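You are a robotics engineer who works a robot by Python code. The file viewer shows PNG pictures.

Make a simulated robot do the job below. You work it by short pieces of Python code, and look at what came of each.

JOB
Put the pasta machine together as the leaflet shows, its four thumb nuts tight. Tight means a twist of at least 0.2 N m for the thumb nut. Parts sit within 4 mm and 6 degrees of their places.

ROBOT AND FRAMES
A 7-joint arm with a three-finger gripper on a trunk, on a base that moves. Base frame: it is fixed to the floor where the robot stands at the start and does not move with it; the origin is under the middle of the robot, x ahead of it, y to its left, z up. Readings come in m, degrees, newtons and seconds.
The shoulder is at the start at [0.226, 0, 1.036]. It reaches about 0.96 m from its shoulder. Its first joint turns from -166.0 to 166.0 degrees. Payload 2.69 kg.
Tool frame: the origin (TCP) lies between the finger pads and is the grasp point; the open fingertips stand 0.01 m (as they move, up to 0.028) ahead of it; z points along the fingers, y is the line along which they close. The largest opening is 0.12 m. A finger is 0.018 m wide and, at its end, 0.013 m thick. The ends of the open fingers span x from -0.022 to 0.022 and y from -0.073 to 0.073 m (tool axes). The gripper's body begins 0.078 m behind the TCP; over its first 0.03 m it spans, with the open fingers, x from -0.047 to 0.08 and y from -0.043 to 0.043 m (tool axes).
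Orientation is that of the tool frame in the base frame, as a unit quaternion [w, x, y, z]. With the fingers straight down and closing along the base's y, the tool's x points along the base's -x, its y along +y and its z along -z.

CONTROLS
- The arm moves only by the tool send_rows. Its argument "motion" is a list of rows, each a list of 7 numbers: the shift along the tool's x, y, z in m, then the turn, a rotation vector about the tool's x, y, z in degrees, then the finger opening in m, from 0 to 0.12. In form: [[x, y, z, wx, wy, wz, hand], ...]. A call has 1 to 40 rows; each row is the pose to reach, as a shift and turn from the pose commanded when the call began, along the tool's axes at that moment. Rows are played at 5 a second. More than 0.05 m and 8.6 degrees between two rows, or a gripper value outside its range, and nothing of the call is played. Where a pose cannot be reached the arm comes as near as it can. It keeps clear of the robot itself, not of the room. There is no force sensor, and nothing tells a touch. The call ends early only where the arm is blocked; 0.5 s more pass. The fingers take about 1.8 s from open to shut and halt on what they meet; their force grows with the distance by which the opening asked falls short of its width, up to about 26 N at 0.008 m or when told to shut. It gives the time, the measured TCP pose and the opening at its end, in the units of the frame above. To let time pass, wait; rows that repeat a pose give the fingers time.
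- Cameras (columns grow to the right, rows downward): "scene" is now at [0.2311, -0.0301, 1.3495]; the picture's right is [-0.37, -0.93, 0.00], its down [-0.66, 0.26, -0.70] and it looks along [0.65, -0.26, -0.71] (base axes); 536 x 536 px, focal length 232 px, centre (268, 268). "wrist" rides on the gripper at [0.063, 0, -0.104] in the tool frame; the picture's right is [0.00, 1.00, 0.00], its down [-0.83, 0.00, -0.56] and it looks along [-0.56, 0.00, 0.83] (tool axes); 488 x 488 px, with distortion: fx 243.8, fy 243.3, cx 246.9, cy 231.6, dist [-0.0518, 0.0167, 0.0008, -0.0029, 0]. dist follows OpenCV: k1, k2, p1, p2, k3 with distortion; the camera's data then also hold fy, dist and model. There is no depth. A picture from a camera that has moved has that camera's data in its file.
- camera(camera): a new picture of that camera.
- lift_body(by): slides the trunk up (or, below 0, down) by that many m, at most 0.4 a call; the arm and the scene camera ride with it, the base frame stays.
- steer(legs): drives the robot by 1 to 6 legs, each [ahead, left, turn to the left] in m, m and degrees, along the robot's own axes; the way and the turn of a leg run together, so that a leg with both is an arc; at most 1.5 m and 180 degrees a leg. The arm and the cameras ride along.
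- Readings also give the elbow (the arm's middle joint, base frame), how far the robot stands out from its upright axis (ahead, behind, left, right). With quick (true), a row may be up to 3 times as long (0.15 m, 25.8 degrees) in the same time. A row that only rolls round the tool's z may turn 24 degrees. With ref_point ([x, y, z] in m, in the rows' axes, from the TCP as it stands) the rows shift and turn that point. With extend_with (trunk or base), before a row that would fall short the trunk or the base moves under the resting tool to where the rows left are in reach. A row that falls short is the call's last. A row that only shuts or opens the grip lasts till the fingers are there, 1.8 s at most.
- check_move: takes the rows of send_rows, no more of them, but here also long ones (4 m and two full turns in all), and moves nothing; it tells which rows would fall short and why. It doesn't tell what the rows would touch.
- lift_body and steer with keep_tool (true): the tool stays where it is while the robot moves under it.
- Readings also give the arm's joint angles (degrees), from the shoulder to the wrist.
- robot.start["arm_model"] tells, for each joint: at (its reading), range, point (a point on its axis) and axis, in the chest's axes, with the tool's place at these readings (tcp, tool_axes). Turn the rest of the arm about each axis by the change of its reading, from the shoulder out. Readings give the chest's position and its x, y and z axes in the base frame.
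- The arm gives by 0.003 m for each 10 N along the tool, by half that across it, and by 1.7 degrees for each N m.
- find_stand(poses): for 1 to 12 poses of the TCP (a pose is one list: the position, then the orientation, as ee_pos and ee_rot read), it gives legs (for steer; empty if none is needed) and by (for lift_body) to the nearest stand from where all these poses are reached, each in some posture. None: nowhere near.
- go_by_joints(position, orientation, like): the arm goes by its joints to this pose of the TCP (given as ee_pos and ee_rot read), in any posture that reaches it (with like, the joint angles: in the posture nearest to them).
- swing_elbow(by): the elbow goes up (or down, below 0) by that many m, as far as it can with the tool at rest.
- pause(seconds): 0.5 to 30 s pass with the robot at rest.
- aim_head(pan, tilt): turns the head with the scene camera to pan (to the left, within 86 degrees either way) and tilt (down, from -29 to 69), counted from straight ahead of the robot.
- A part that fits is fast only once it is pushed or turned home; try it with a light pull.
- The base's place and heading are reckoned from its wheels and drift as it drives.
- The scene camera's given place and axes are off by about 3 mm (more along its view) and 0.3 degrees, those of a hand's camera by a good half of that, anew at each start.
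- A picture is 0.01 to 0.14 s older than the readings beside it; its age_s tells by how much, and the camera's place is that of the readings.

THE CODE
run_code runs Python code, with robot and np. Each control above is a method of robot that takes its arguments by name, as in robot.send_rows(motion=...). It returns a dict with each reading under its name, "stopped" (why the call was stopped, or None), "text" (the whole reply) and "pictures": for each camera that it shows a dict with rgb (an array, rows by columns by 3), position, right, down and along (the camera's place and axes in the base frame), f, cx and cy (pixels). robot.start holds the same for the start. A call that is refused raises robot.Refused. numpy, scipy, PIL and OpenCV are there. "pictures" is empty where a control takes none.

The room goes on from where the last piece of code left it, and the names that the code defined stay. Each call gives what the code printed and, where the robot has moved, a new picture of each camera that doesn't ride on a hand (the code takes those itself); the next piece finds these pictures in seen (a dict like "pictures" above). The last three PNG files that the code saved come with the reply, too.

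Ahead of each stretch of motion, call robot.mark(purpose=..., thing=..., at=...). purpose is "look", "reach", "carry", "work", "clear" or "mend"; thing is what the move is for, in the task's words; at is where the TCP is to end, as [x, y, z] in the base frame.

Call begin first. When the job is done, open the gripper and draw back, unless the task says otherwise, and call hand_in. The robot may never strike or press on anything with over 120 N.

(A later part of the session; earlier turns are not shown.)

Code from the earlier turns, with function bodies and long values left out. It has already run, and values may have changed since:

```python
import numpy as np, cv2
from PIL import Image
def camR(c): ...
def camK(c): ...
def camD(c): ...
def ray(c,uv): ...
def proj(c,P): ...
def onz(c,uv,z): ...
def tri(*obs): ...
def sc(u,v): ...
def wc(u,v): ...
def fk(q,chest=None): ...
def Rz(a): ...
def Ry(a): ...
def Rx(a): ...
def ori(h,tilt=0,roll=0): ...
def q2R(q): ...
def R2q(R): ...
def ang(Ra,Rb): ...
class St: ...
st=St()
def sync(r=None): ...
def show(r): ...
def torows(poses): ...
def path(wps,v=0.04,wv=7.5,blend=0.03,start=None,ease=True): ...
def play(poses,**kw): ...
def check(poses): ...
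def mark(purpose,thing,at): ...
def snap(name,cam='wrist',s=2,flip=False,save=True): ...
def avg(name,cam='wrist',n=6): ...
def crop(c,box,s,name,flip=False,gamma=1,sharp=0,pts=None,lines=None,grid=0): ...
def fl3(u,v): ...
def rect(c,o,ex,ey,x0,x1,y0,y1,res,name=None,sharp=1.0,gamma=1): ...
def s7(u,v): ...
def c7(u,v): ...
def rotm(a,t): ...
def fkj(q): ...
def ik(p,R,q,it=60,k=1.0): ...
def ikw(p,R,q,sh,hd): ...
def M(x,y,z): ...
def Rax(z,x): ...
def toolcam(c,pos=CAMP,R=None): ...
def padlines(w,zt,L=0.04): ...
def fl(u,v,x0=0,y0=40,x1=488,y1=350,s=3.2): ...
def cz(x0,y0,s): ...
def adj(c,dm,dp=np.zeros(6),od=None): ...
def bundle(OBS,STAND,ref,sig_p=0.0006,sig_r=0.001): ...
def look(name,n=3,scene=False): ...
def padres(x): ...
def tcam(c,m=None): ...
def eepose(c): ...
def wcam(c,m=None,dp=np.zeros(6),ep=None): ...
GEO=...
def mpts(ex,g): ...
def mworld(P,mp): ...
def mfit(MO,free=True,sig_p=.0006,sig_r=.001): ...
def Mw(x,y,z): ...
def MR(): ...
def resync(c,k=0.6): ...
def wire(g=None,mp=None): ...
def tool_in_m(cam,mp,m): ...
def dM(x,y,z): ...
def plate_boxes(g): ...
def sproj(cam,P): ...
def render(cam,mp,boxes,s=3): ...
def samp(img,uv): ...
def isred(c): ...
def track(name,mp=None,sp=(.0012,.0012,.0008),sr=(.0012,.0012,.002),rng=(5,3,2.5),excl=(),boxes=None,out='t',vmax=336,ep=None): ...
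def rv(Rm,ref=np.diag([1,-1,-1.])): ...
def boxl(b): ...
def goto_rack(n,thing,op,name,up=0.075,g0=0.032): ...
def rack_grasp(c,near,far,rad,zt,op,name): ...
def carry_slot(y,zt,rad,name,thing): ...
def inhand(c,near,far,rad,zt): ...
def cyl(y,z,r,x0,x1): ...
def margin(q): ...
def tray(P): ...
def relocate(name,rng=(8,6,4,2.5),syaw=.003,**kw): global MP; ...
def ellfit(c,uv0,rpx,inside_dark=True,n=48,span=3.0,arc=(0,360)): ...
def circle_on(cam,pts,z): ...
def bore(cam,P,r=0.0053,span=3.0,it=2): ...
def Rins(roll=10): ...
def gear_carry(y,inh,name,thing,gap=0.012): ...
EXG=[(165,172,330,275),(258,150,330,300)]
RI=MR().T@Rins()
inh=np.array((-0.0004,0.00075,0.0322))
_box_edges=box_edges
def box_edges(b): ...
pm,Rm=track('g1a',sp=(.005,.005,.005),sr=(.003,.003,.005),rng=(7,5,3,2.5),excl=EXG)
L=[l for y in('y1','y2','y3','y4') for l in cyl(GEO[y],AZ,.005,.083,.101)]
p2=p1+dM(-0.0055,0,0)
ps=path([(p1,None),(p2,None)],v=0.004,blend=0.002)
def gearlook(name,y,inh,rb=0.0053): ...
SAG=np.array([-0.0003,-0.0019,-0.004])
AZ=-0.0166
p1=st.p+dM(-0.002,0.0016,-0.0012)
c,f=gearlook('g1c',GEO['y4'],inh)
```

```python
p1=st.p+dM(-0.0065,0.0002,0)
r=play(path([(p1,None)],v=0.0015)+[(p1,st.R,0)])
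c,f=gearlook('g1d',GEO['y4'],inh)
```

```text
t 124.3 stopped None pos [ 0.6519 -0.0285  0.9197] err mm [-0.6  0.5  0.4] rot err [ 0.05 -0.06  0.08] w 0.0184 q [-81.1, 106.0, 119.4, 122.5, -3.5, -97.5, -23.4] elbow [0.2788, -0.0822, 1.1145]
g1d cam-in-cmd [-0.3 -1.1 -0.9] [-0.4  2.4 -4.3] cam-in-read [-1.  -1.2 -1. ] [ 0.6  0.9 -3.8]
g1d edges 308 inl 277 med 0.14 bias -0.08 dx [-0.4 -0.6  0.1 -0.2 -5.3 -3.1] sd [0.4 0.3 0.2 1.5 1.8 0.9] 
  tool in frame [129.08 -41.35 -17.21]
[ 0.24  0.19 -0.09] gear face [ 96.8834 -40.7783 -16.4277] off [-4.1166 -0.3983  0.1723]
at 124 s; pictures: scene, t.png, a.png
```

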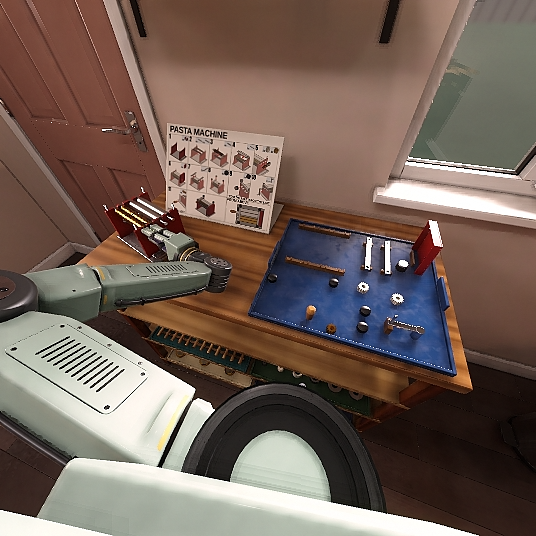

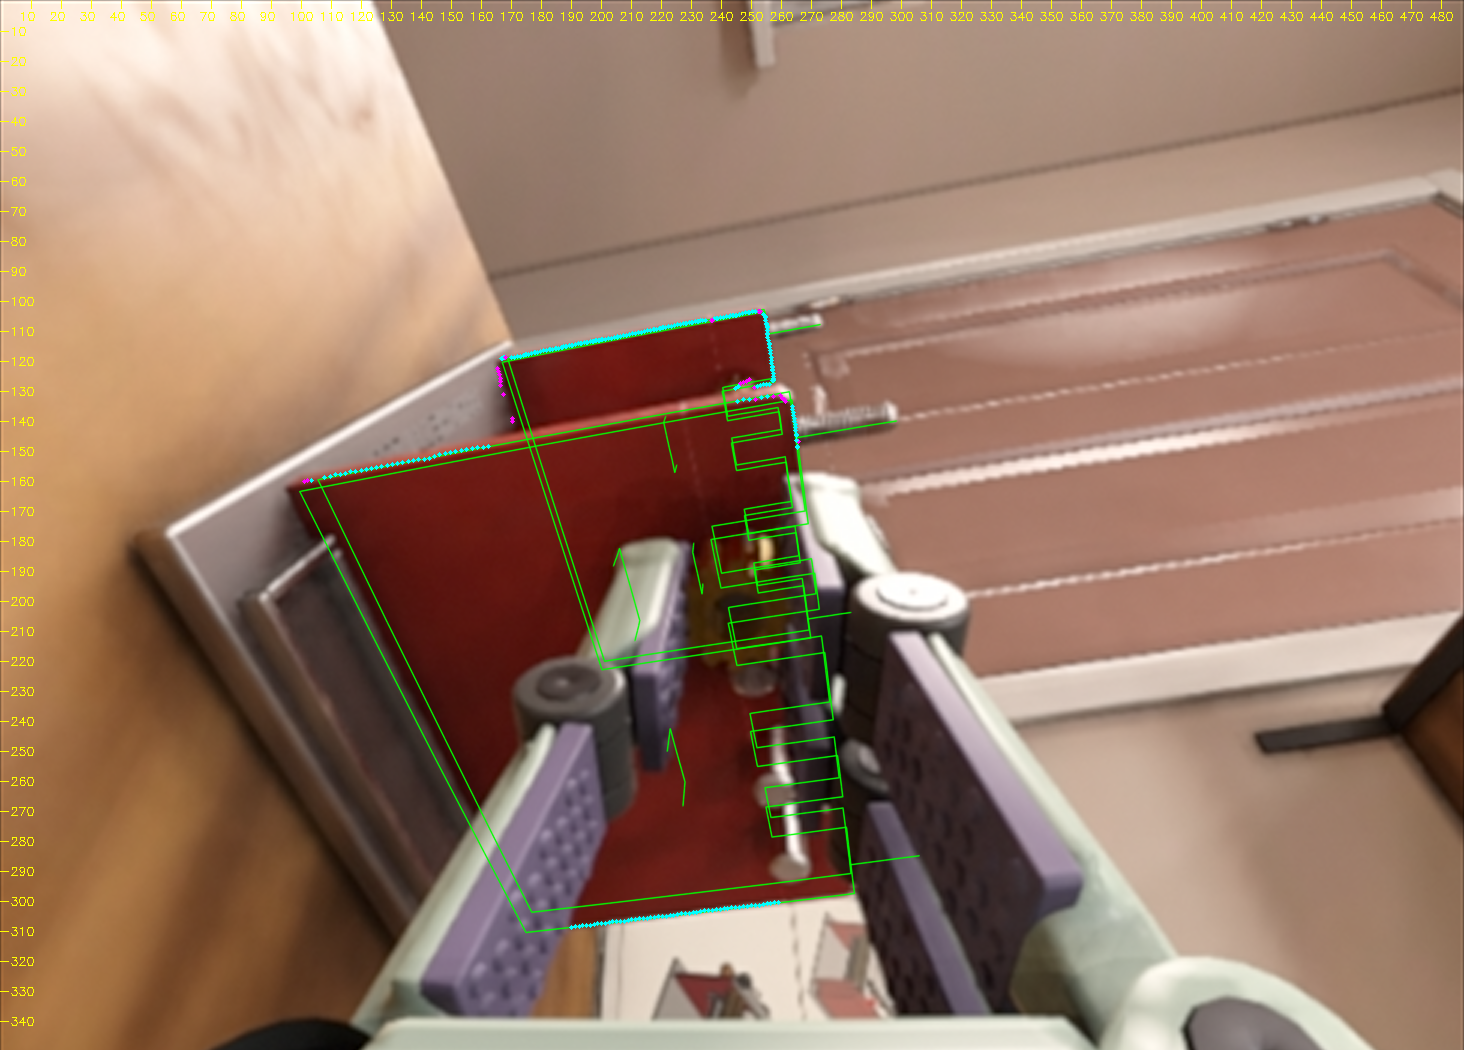

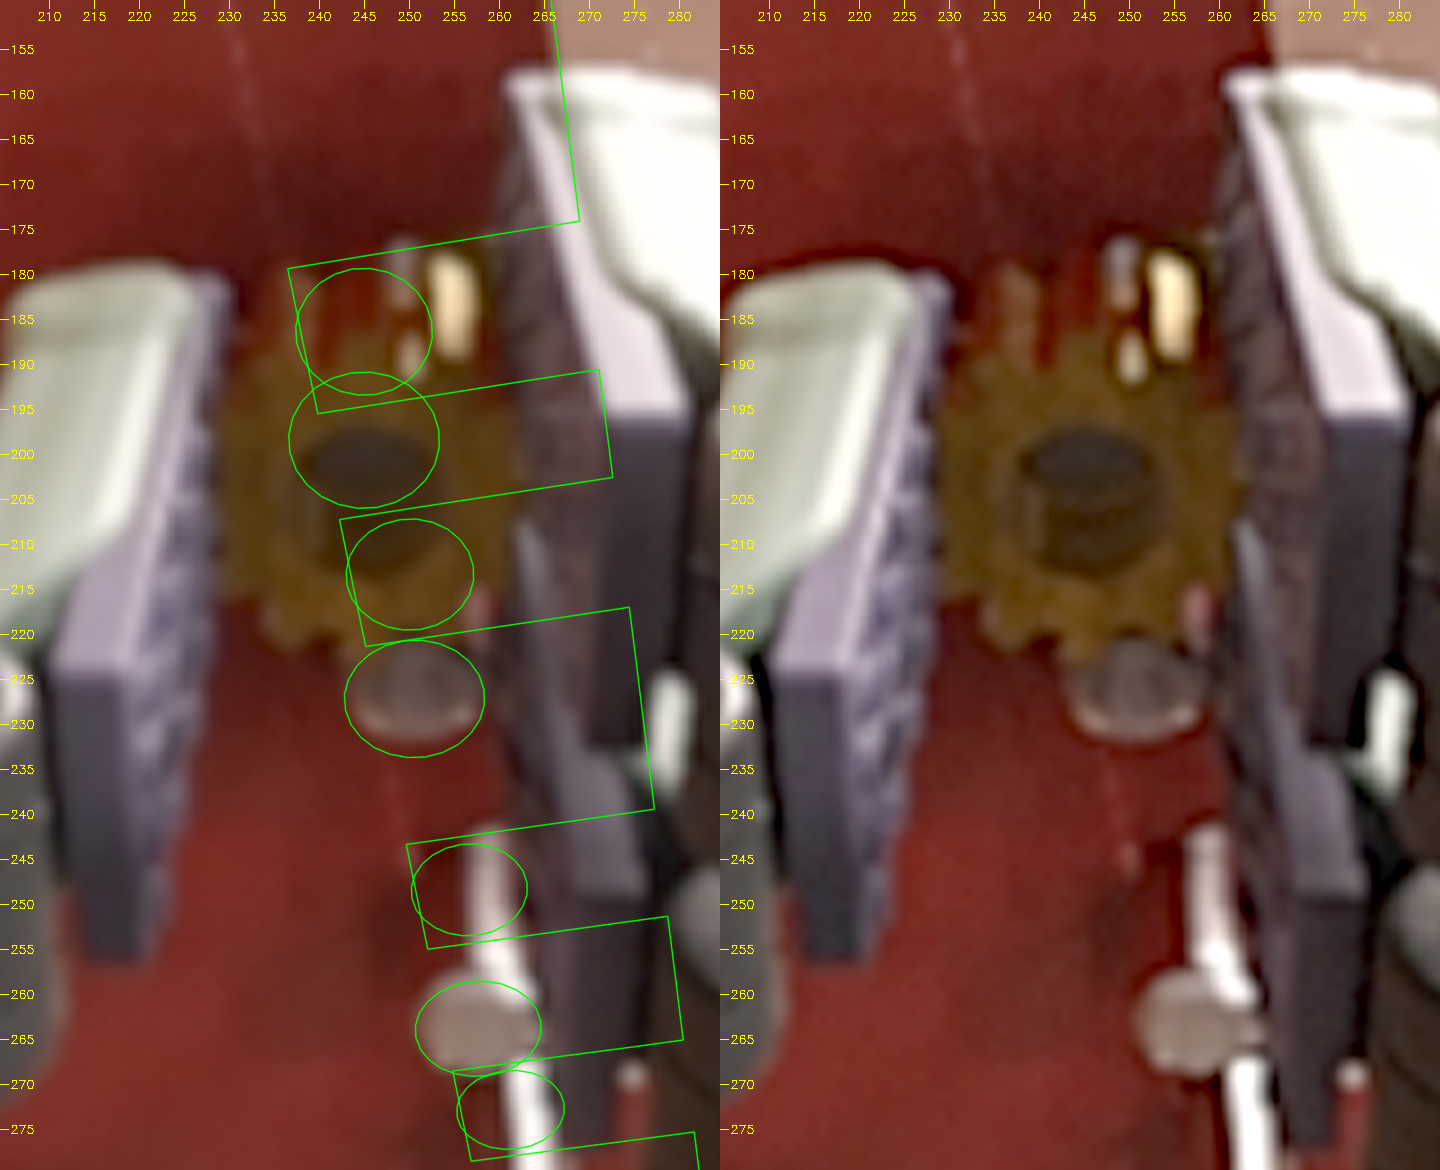

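```python
mark('work','brass gear',st.p+dM(-0.015,0,0))
def about(p,R,pt_tool,dR):
    "turn the tool by dR (base frame) about a point given in the tool frame"
    P=p+R@pt_tool;R2=dR@R;return P-R2@pt_tool,R2
dR=MR()@Rx(10)@MR().T
pa,Ra=about(st.p,st.R,inh,dR)
p1=pa+dM(-0.002,0,0);p2=pa+dM(-0.0135,0,0)
r=play(path([(p1,Ra),(p2,Ra)],v=0.003,wv=4,blend=0.001)+[(p2,Ra,0)])
c,f=gearlook('g1e',GEO['y4'],inh)
```

```text
t 126.2 stopped None pos [ 0.659  -0.0167  0.9199] err mm [-0.   0.5  0.7] rot err [0.14 0.22 0.16] w 0.0184 q [-82.6, 102.8, 117.3, 120.3, -1.1, -95.7, -29.7] elbow [0.2726, -0.0785, 1.1025]
g1e cam-in-cmd [-0.9 -1.4 -0.1] [-1.7  2.8  1.5] cam-in-read [-0.9 -2.3 -0.3] [-1.4  0.  -3. ]
g1e edges 283 inl 255 med 0.2 bias -0.23 dx [-1.1 -1.2  0.4 -3.3 -4.1 -4.2] sd [0.3 0.3 0.3 1.3 1.9 0.9] 
  tool in frame [115.9  -41.1  -17.13]
[ 9.95 -0.01 -0.09] gear face [ 83.6975 -40.6428 -16.376 ] off [-17.3025  -0.2628   0.224 ]
at 126 s; pictures: scene, t.png, a.png
```

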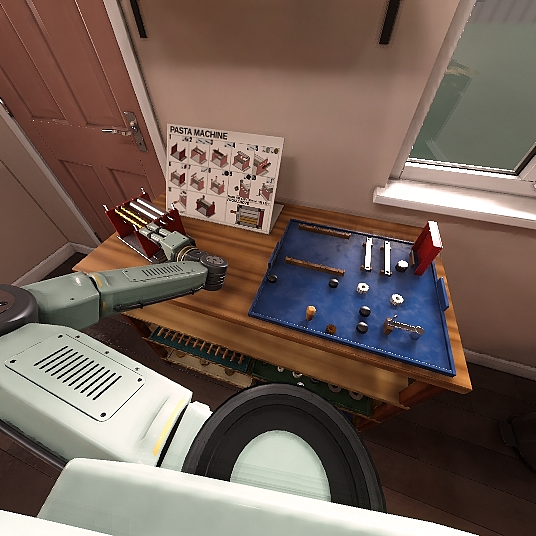

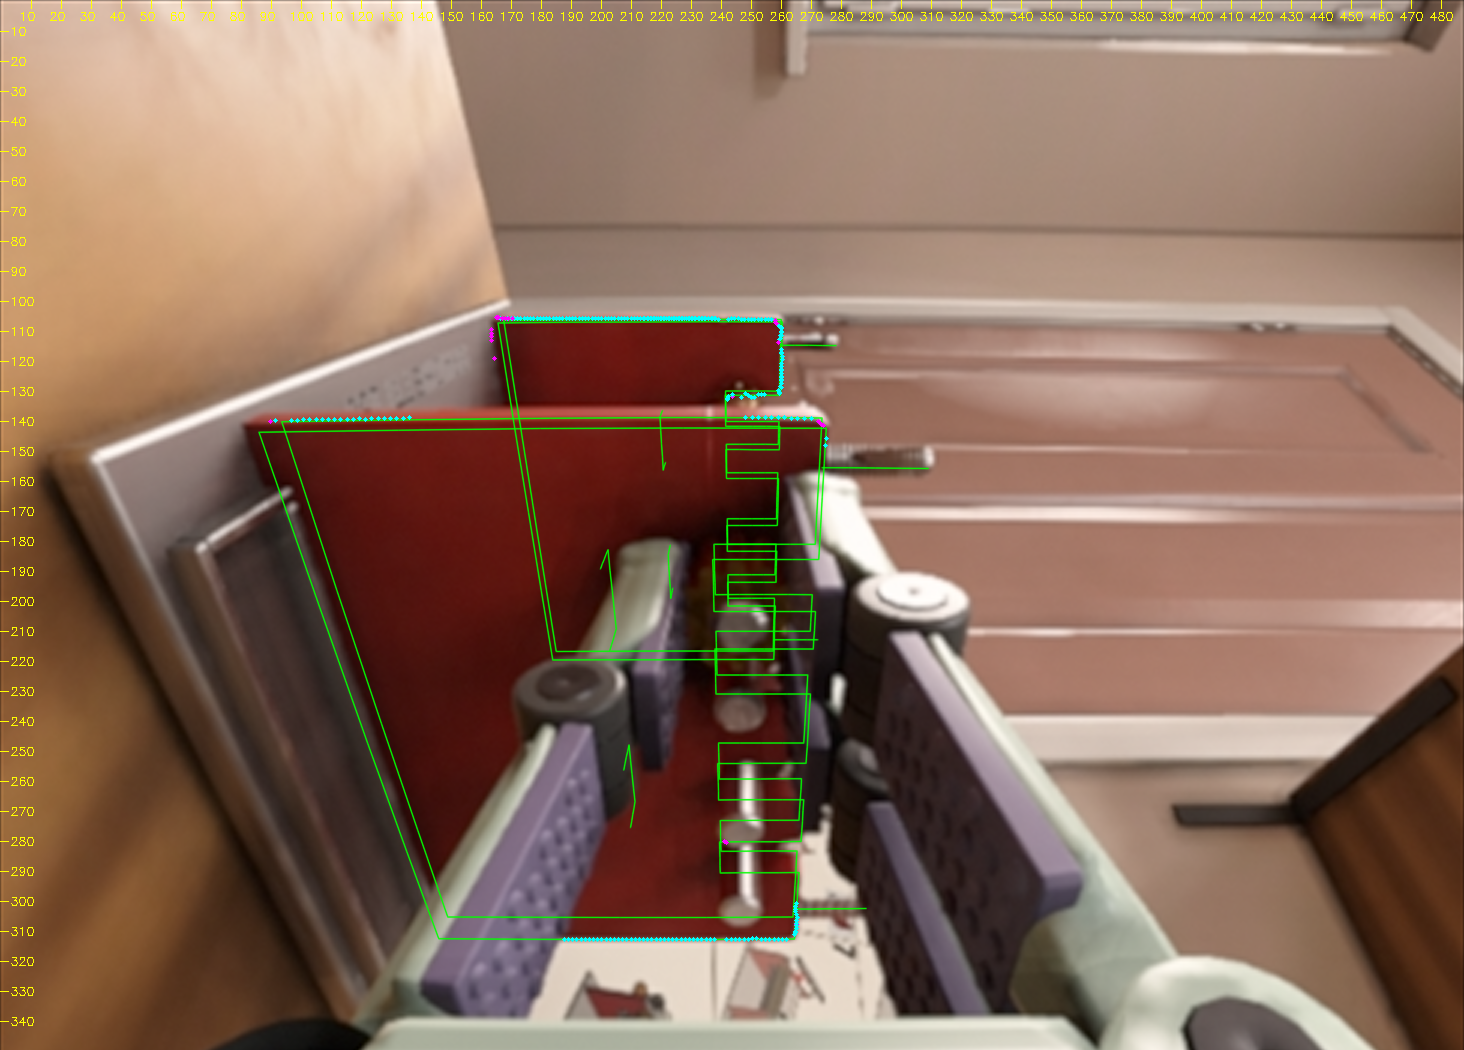

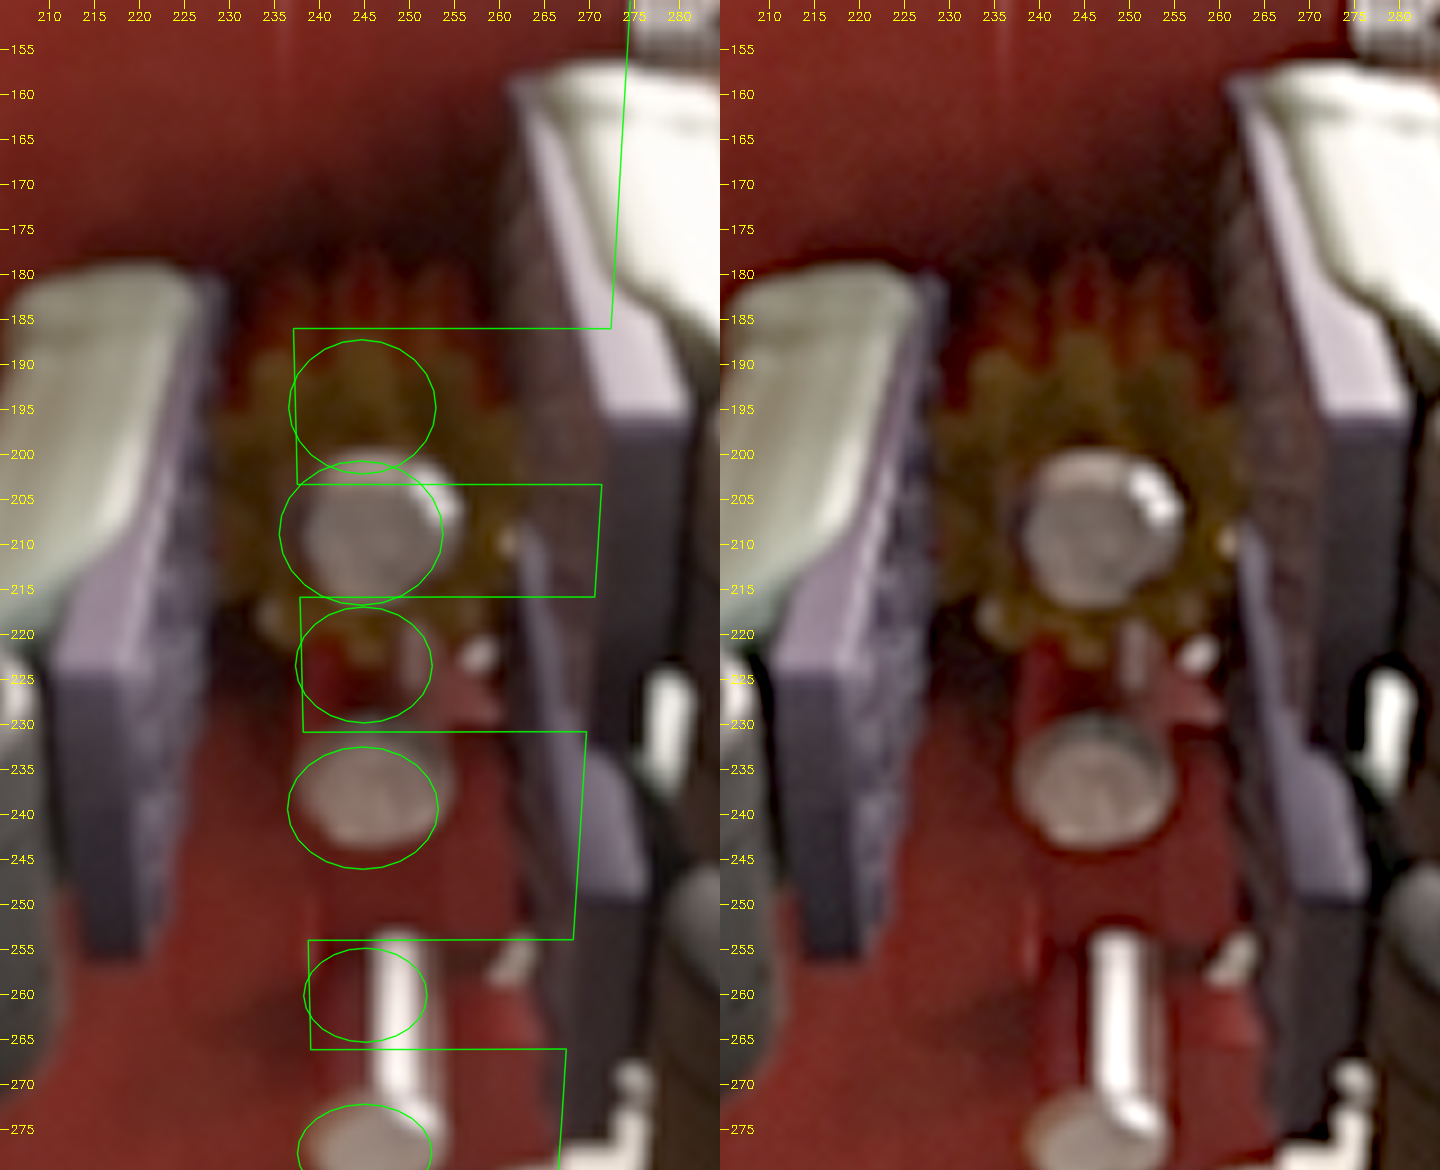

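```python
p1=st.p+dM(-0.004,0,0)
r=play(path([(p1,None)],v=0.002)+[(p1,st.R,0)])
c,f=gearlook('g1f',GEO['y4'],inh)
```

```text
t 127.1 stopped None pos [ 0.6593 -0.0163  0.9198] err mm [-1.6 -2.6  0.6] rot err [0.14 0.22 0.16] w 0.0184 q [-82.6, 102.7, 117.3, 120.0, -1.0, -95.5, -29.6] elbow [0.2708, -0.0779, 1.0996]
g1f cam-in-cmd [-1.  -1.5 -3.6] [-1.7  2.7  1.1] cam-in-read [-0.9 -2.3 -0.3] [-1.3 -0.1 -3.4]
g1f edges 259 inl 218 med 0.18 bias -0.11 dx [-1.1 -1.1  0.3 -3.1 -4.7 -4.2] sd [0.3 0.2 0.3 1.3 1.9 1. ] 
  tool in frame [115.33 -40.99 -17.37]
[ 9.99  0.01 -0.1 ] gear face [ 83.1286 -40.534  -16.6075] off [-17.8714  -0.1539  -0.0075]
at 127 s; pictures: scene, t.png, a.png
```

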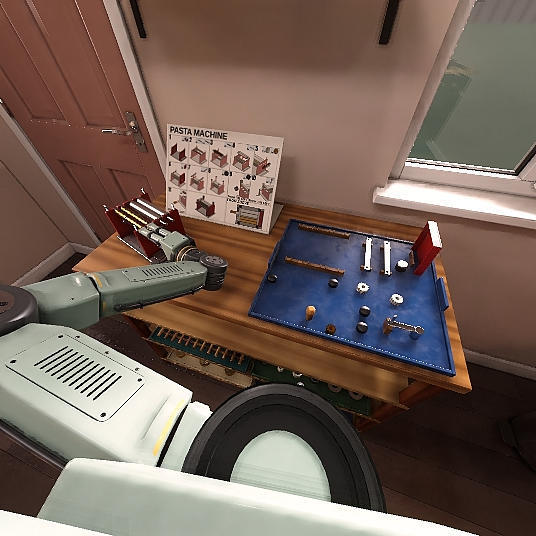

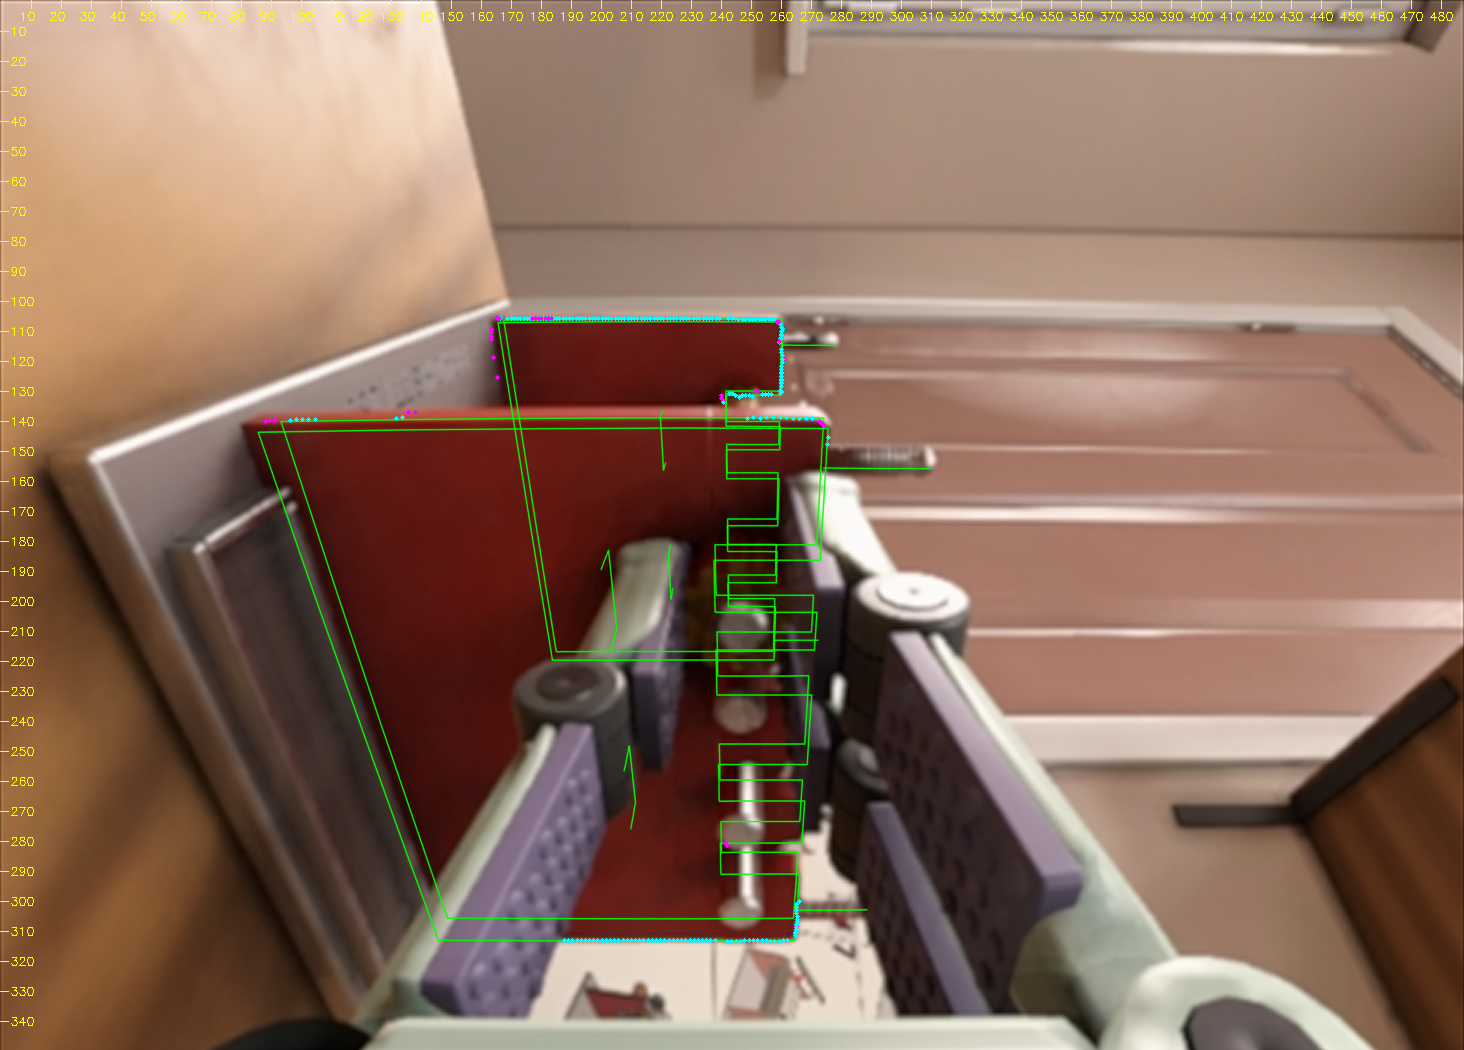

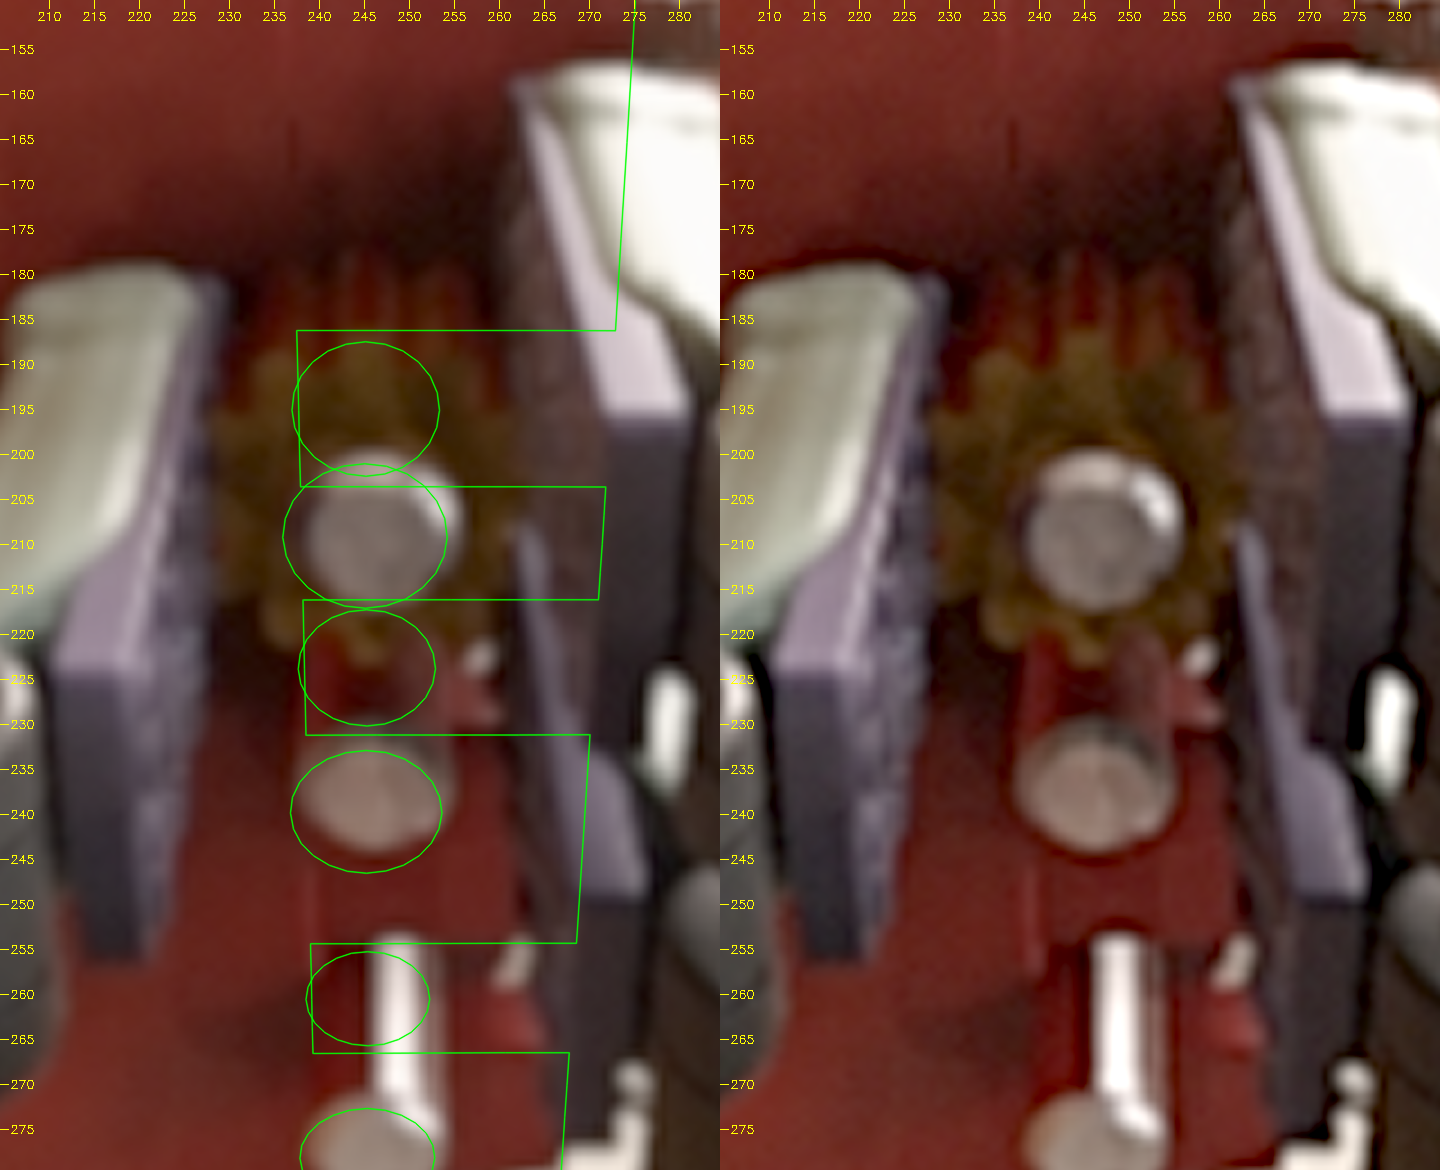

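```python
p1=st.p+dM(0.0075,0,0)
r=play(path([(p1,None)],v=0.003)+[(p1,st.R,0)])
c,f=gearlook('g1g',GEO['y4'],inh)
```

```text
t 128.2 stopped None pos [ 0.6572 -0.019   0.9191] err mm [-0.1  1.2 -0.1] rot err [0.24 0.27 0.26] w 0.0184 q [-82.6, 102.6, 117.3, 120.6, -0.8, -96.2, -29.6] elbow [0.2709, -0.0758, 1.0961]
g1g cam-in-cmd [-0.9 -0.7 -0.4] [-1.2  4.6 -0.1] cam-in-read [-1.2 -0.8 -1.1] [ 0.2  0.1 -6.2]
g1g edges 293 inl 255 med 0.28 bias -0.39 dx [-1.  -1.4  0.3 -2.  -6.  -4.3] sd [0.4 0.3 0.3 1.4 1.9 0.9] 
  tool in frame [119.27 -41.2  -17.3 ]
[10.01  0.13 -0.01] gear face [ 87.0696 -40.8006 -16.4736] off [-13.9304  -0.4205   0.1264]
at 128 s; pictures: scene, t.png, a.png
```

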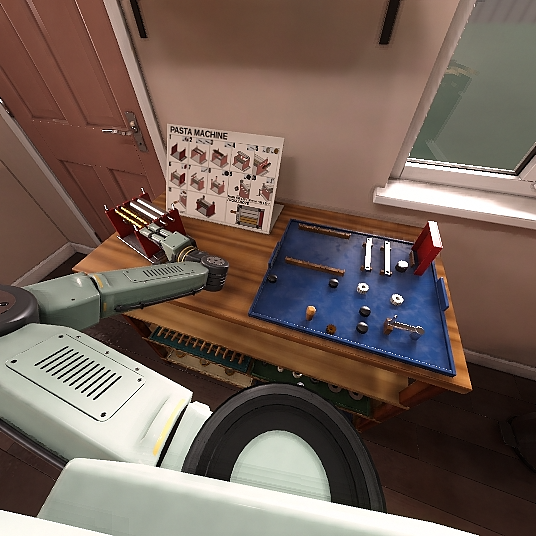

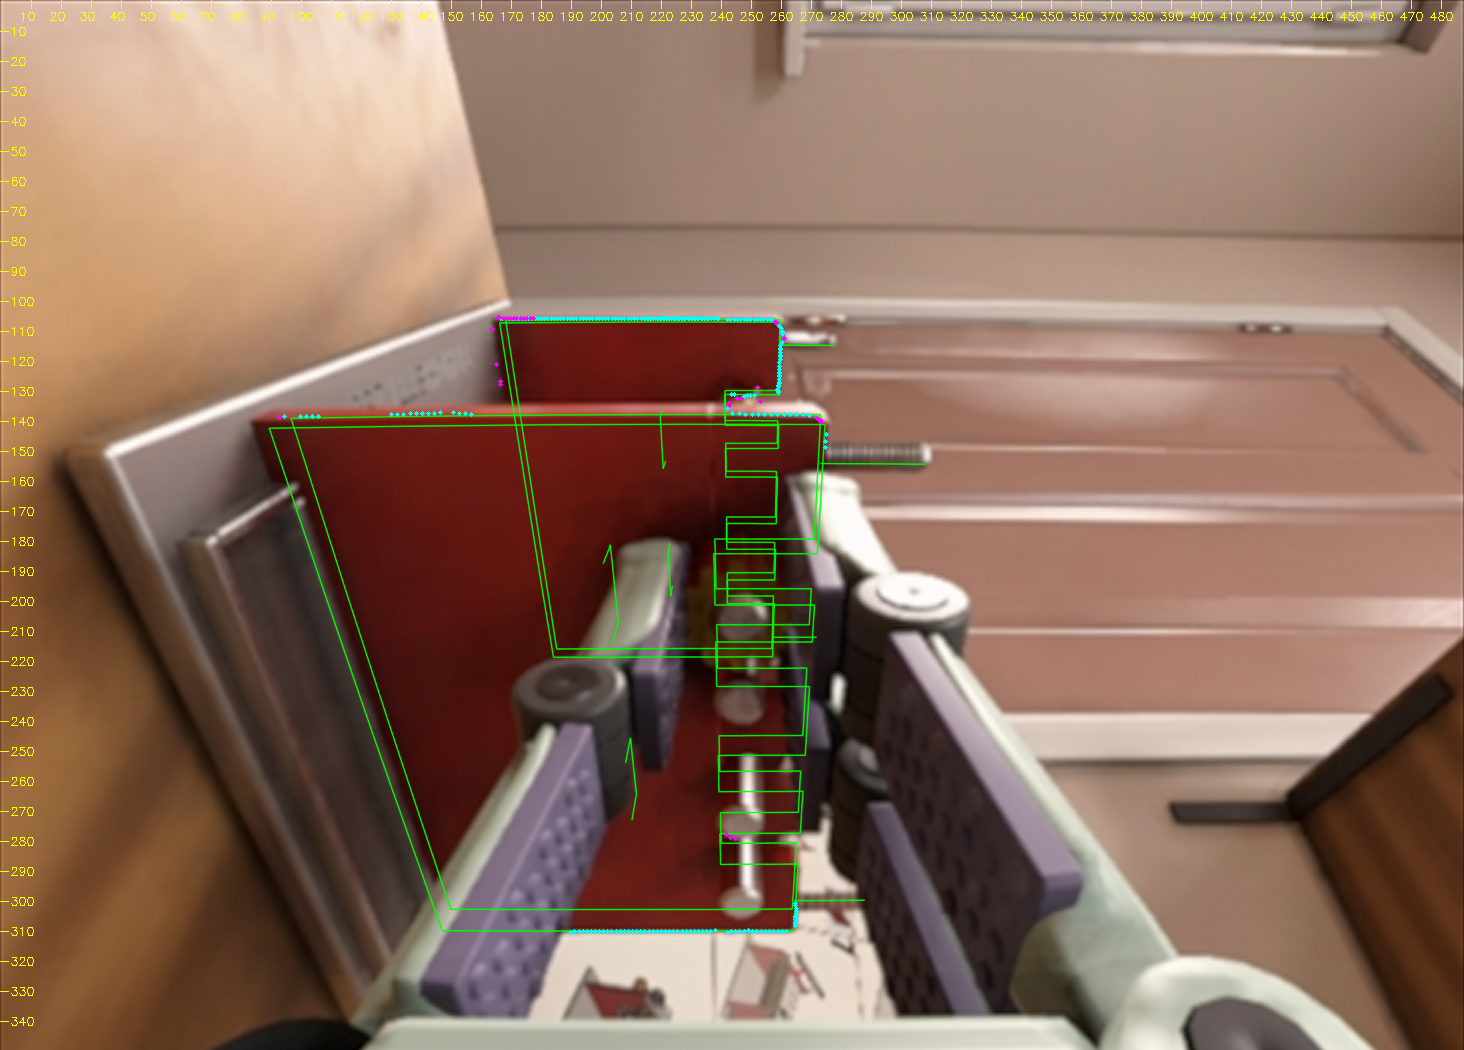

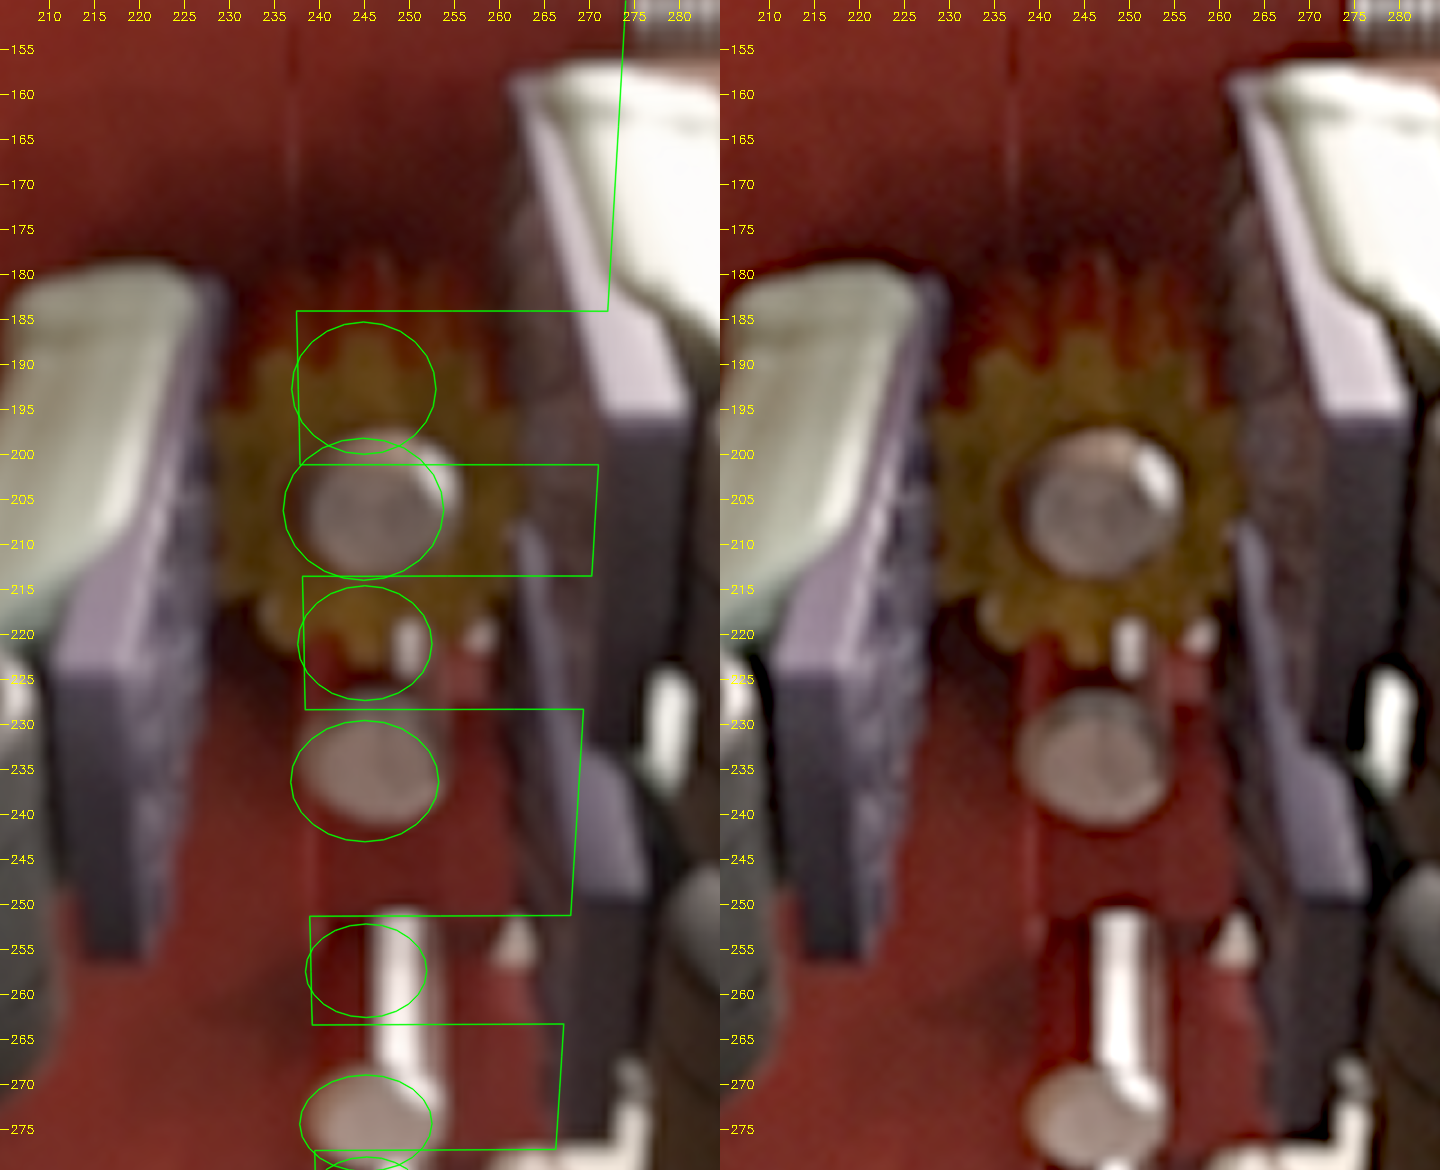

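```python
p0=st.p.copy();p1=p0+dM(-0.0105,0,0)
r=play(path([(p1,None)],v=0.003)+[(p1,st.R,0)]*2)
c,f=gearlook('g1h',GEO['y4'],inh)
a=crop(c,(205,150,285,280),9,None,grid=5,gamma=0.6,sharp=0.8)
p2=p0+dM(-0.0015,0,0)
r=play(path([(p2,None)],v=0.003)+[(p2,st.R,0)])
c,f=gearlook('g1i',GEO['y4'],inh)
b=crop(c,(205,150,285,280),9,None,grid=5,gamma=0.6,sharp=0.8);Image.fromarray(np.hstack([a,b])).save('a.png')
```

```text
t 129.7 stopped None pos [ 0.6599 -0.0164  0.9187] err mm [-2.4 -5.4 -0.5] rot err [0.16 0.29 0.08] w 0.0184 q [-82.7, 102.4, 117.1, 120.0, -0.8, -95.4, -29.4] elbow [0.2716, -0.0749, 1.0967]
g1h cam-in-cmd [-0.  -1.7 -7.1] [0.8 2.5 0.9] cam-in-read [ 0.5 -1.6 -1.1] [ 0.8  1.  -4.9]
g1h edges 267 inl 230 med 0.16 bias -0.22 dx [-0.9 -1.2  1.2 -2.6 -5.6 -2.6] sd [0.4 0.3 0.3 1.3 1.9 0.9] 
  tool in frame [115.53 -40.92 -17.18]
[ 9.99 -0.01 -0.05] gear face [ 83.3334 -40.488  -16.4339] off [-17.6666  -0.108    0.1661]
t 130.9 stopped None pos [ 0.6591 -0.018   0.9192] err mm [ 1.   0.9 -0. ] rot err [0.16 0.29 0.24] w 0.0184 q [-82.6, 103.3, 117.2, 120.5, -1.5, -95.7, -29.8] elbow [0.2717, -0.075, 1.1004]
g1i cam-in-cmd [-0.2  0.3  0.9] [0.1 1.4 1.1] cam-in-read [ 0.7 -0.1 -0.1] [ 0.1 -2.7 -4.8]
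g1i edges 274 inl 232 med 0.16 bias 0.03 dx [-0.5 -0.2 -0.2 -3.1 -4.3 -4.2] sd [0.3 0.2 0.3 1.3 1.8 0.8] 
  tool in frame [115.83 -41.02 -17.36]
[ 9.93 -0.06 -0.09] gear face [ 83.6259 -40.5627 -16.6374] off [-17.3741  -0.1826  -0.0374]
at 131 s; pictures: scene, t.png, a.png
```

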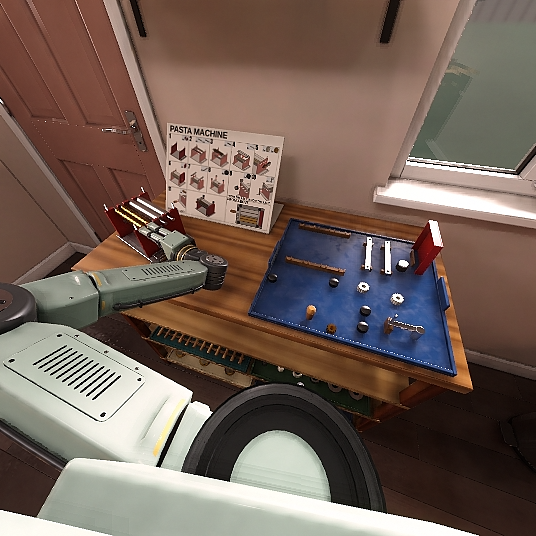

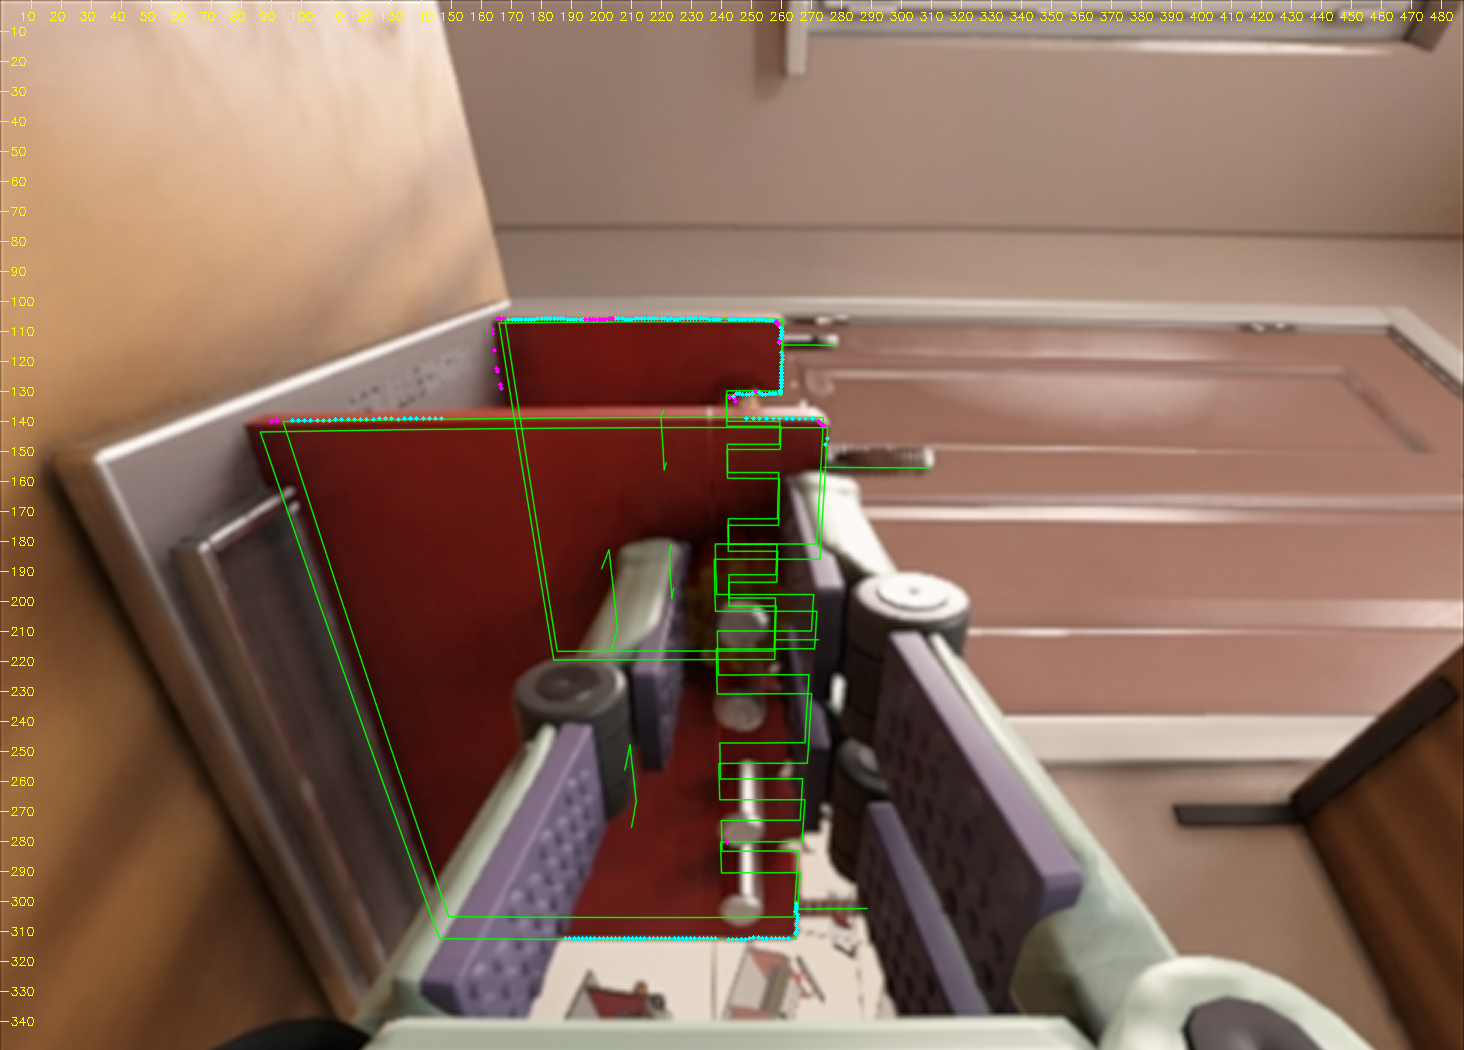

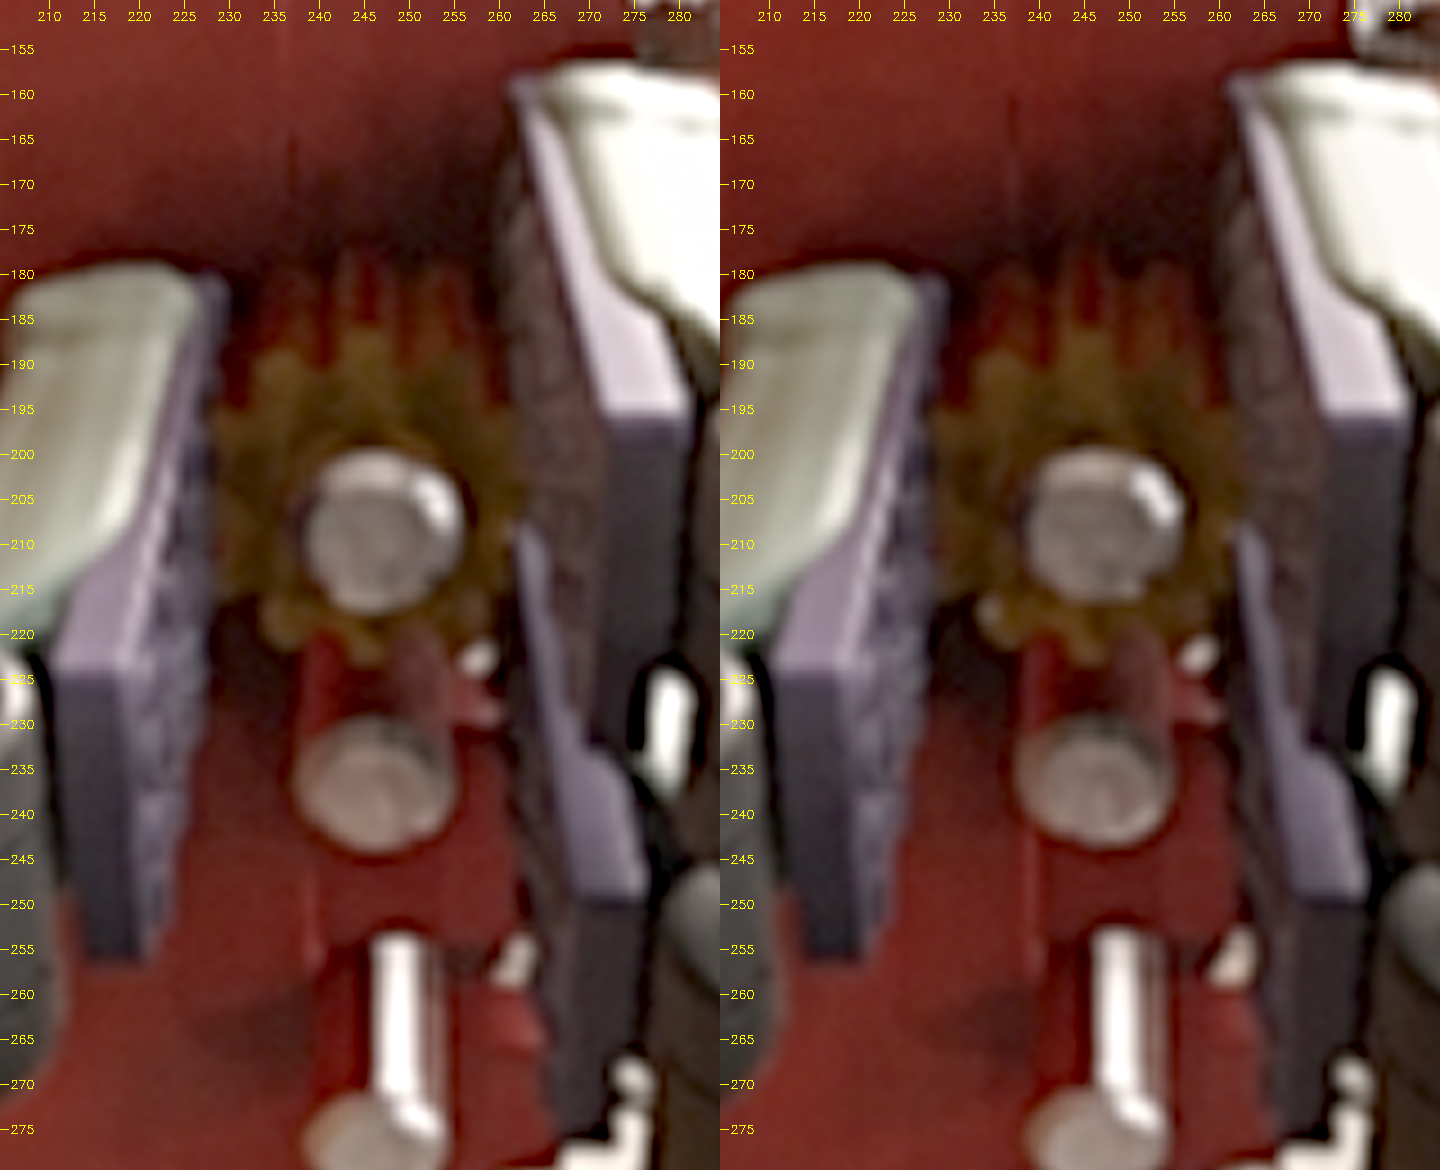

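```python
p2=st.p+dM(0.003,0,0)
r=play([(p2,st.R,0)]*3)
c,f=gearlook('g1j',GEO['y4'],inh)
b=crop(c,(205,150,285,280),9,None,grid=5,gamma=0.6,sharp=0.8);Image.fromarray(np.hstack([a,b])).save('a.png')
```

```text
t 131.7 stopped None pos [ 0.6573 -0.0202  0.9189] err mm [ 0.7  1.4 -0.3] rot err [0.16 0.29 0.24] w 0.0184 q [-82.6, 103.2, 117.1, 120.9, -1.5, -96.2, -29.8] elbow [0.2717, -0.075, 1.1004]
g1j cam-in-cmd [-1.1 -0.8  0.4] [0.2 2.8 1.9] cam-in-read [-0.7 -0.9 -0.8] [ 0.2 -1.4 -3.9]
g1j edges 281 inl 235 med 0.15 bias -0.18 dx [-1.  -1.   0.5 -2.9 -5.9 -3.4] sd [0.3 0.3 0.3 1.4 1.9 0.9] 
  tool in frame [119.87 -40.98 -17.29]
[ 9.99  0.   -0.01] gear face [ 87.6707 -40.5773 -16.5382] off [-13.3293  -0.1973   0.0618]
at 132 s; pictures: scene, t.png, a.png
```

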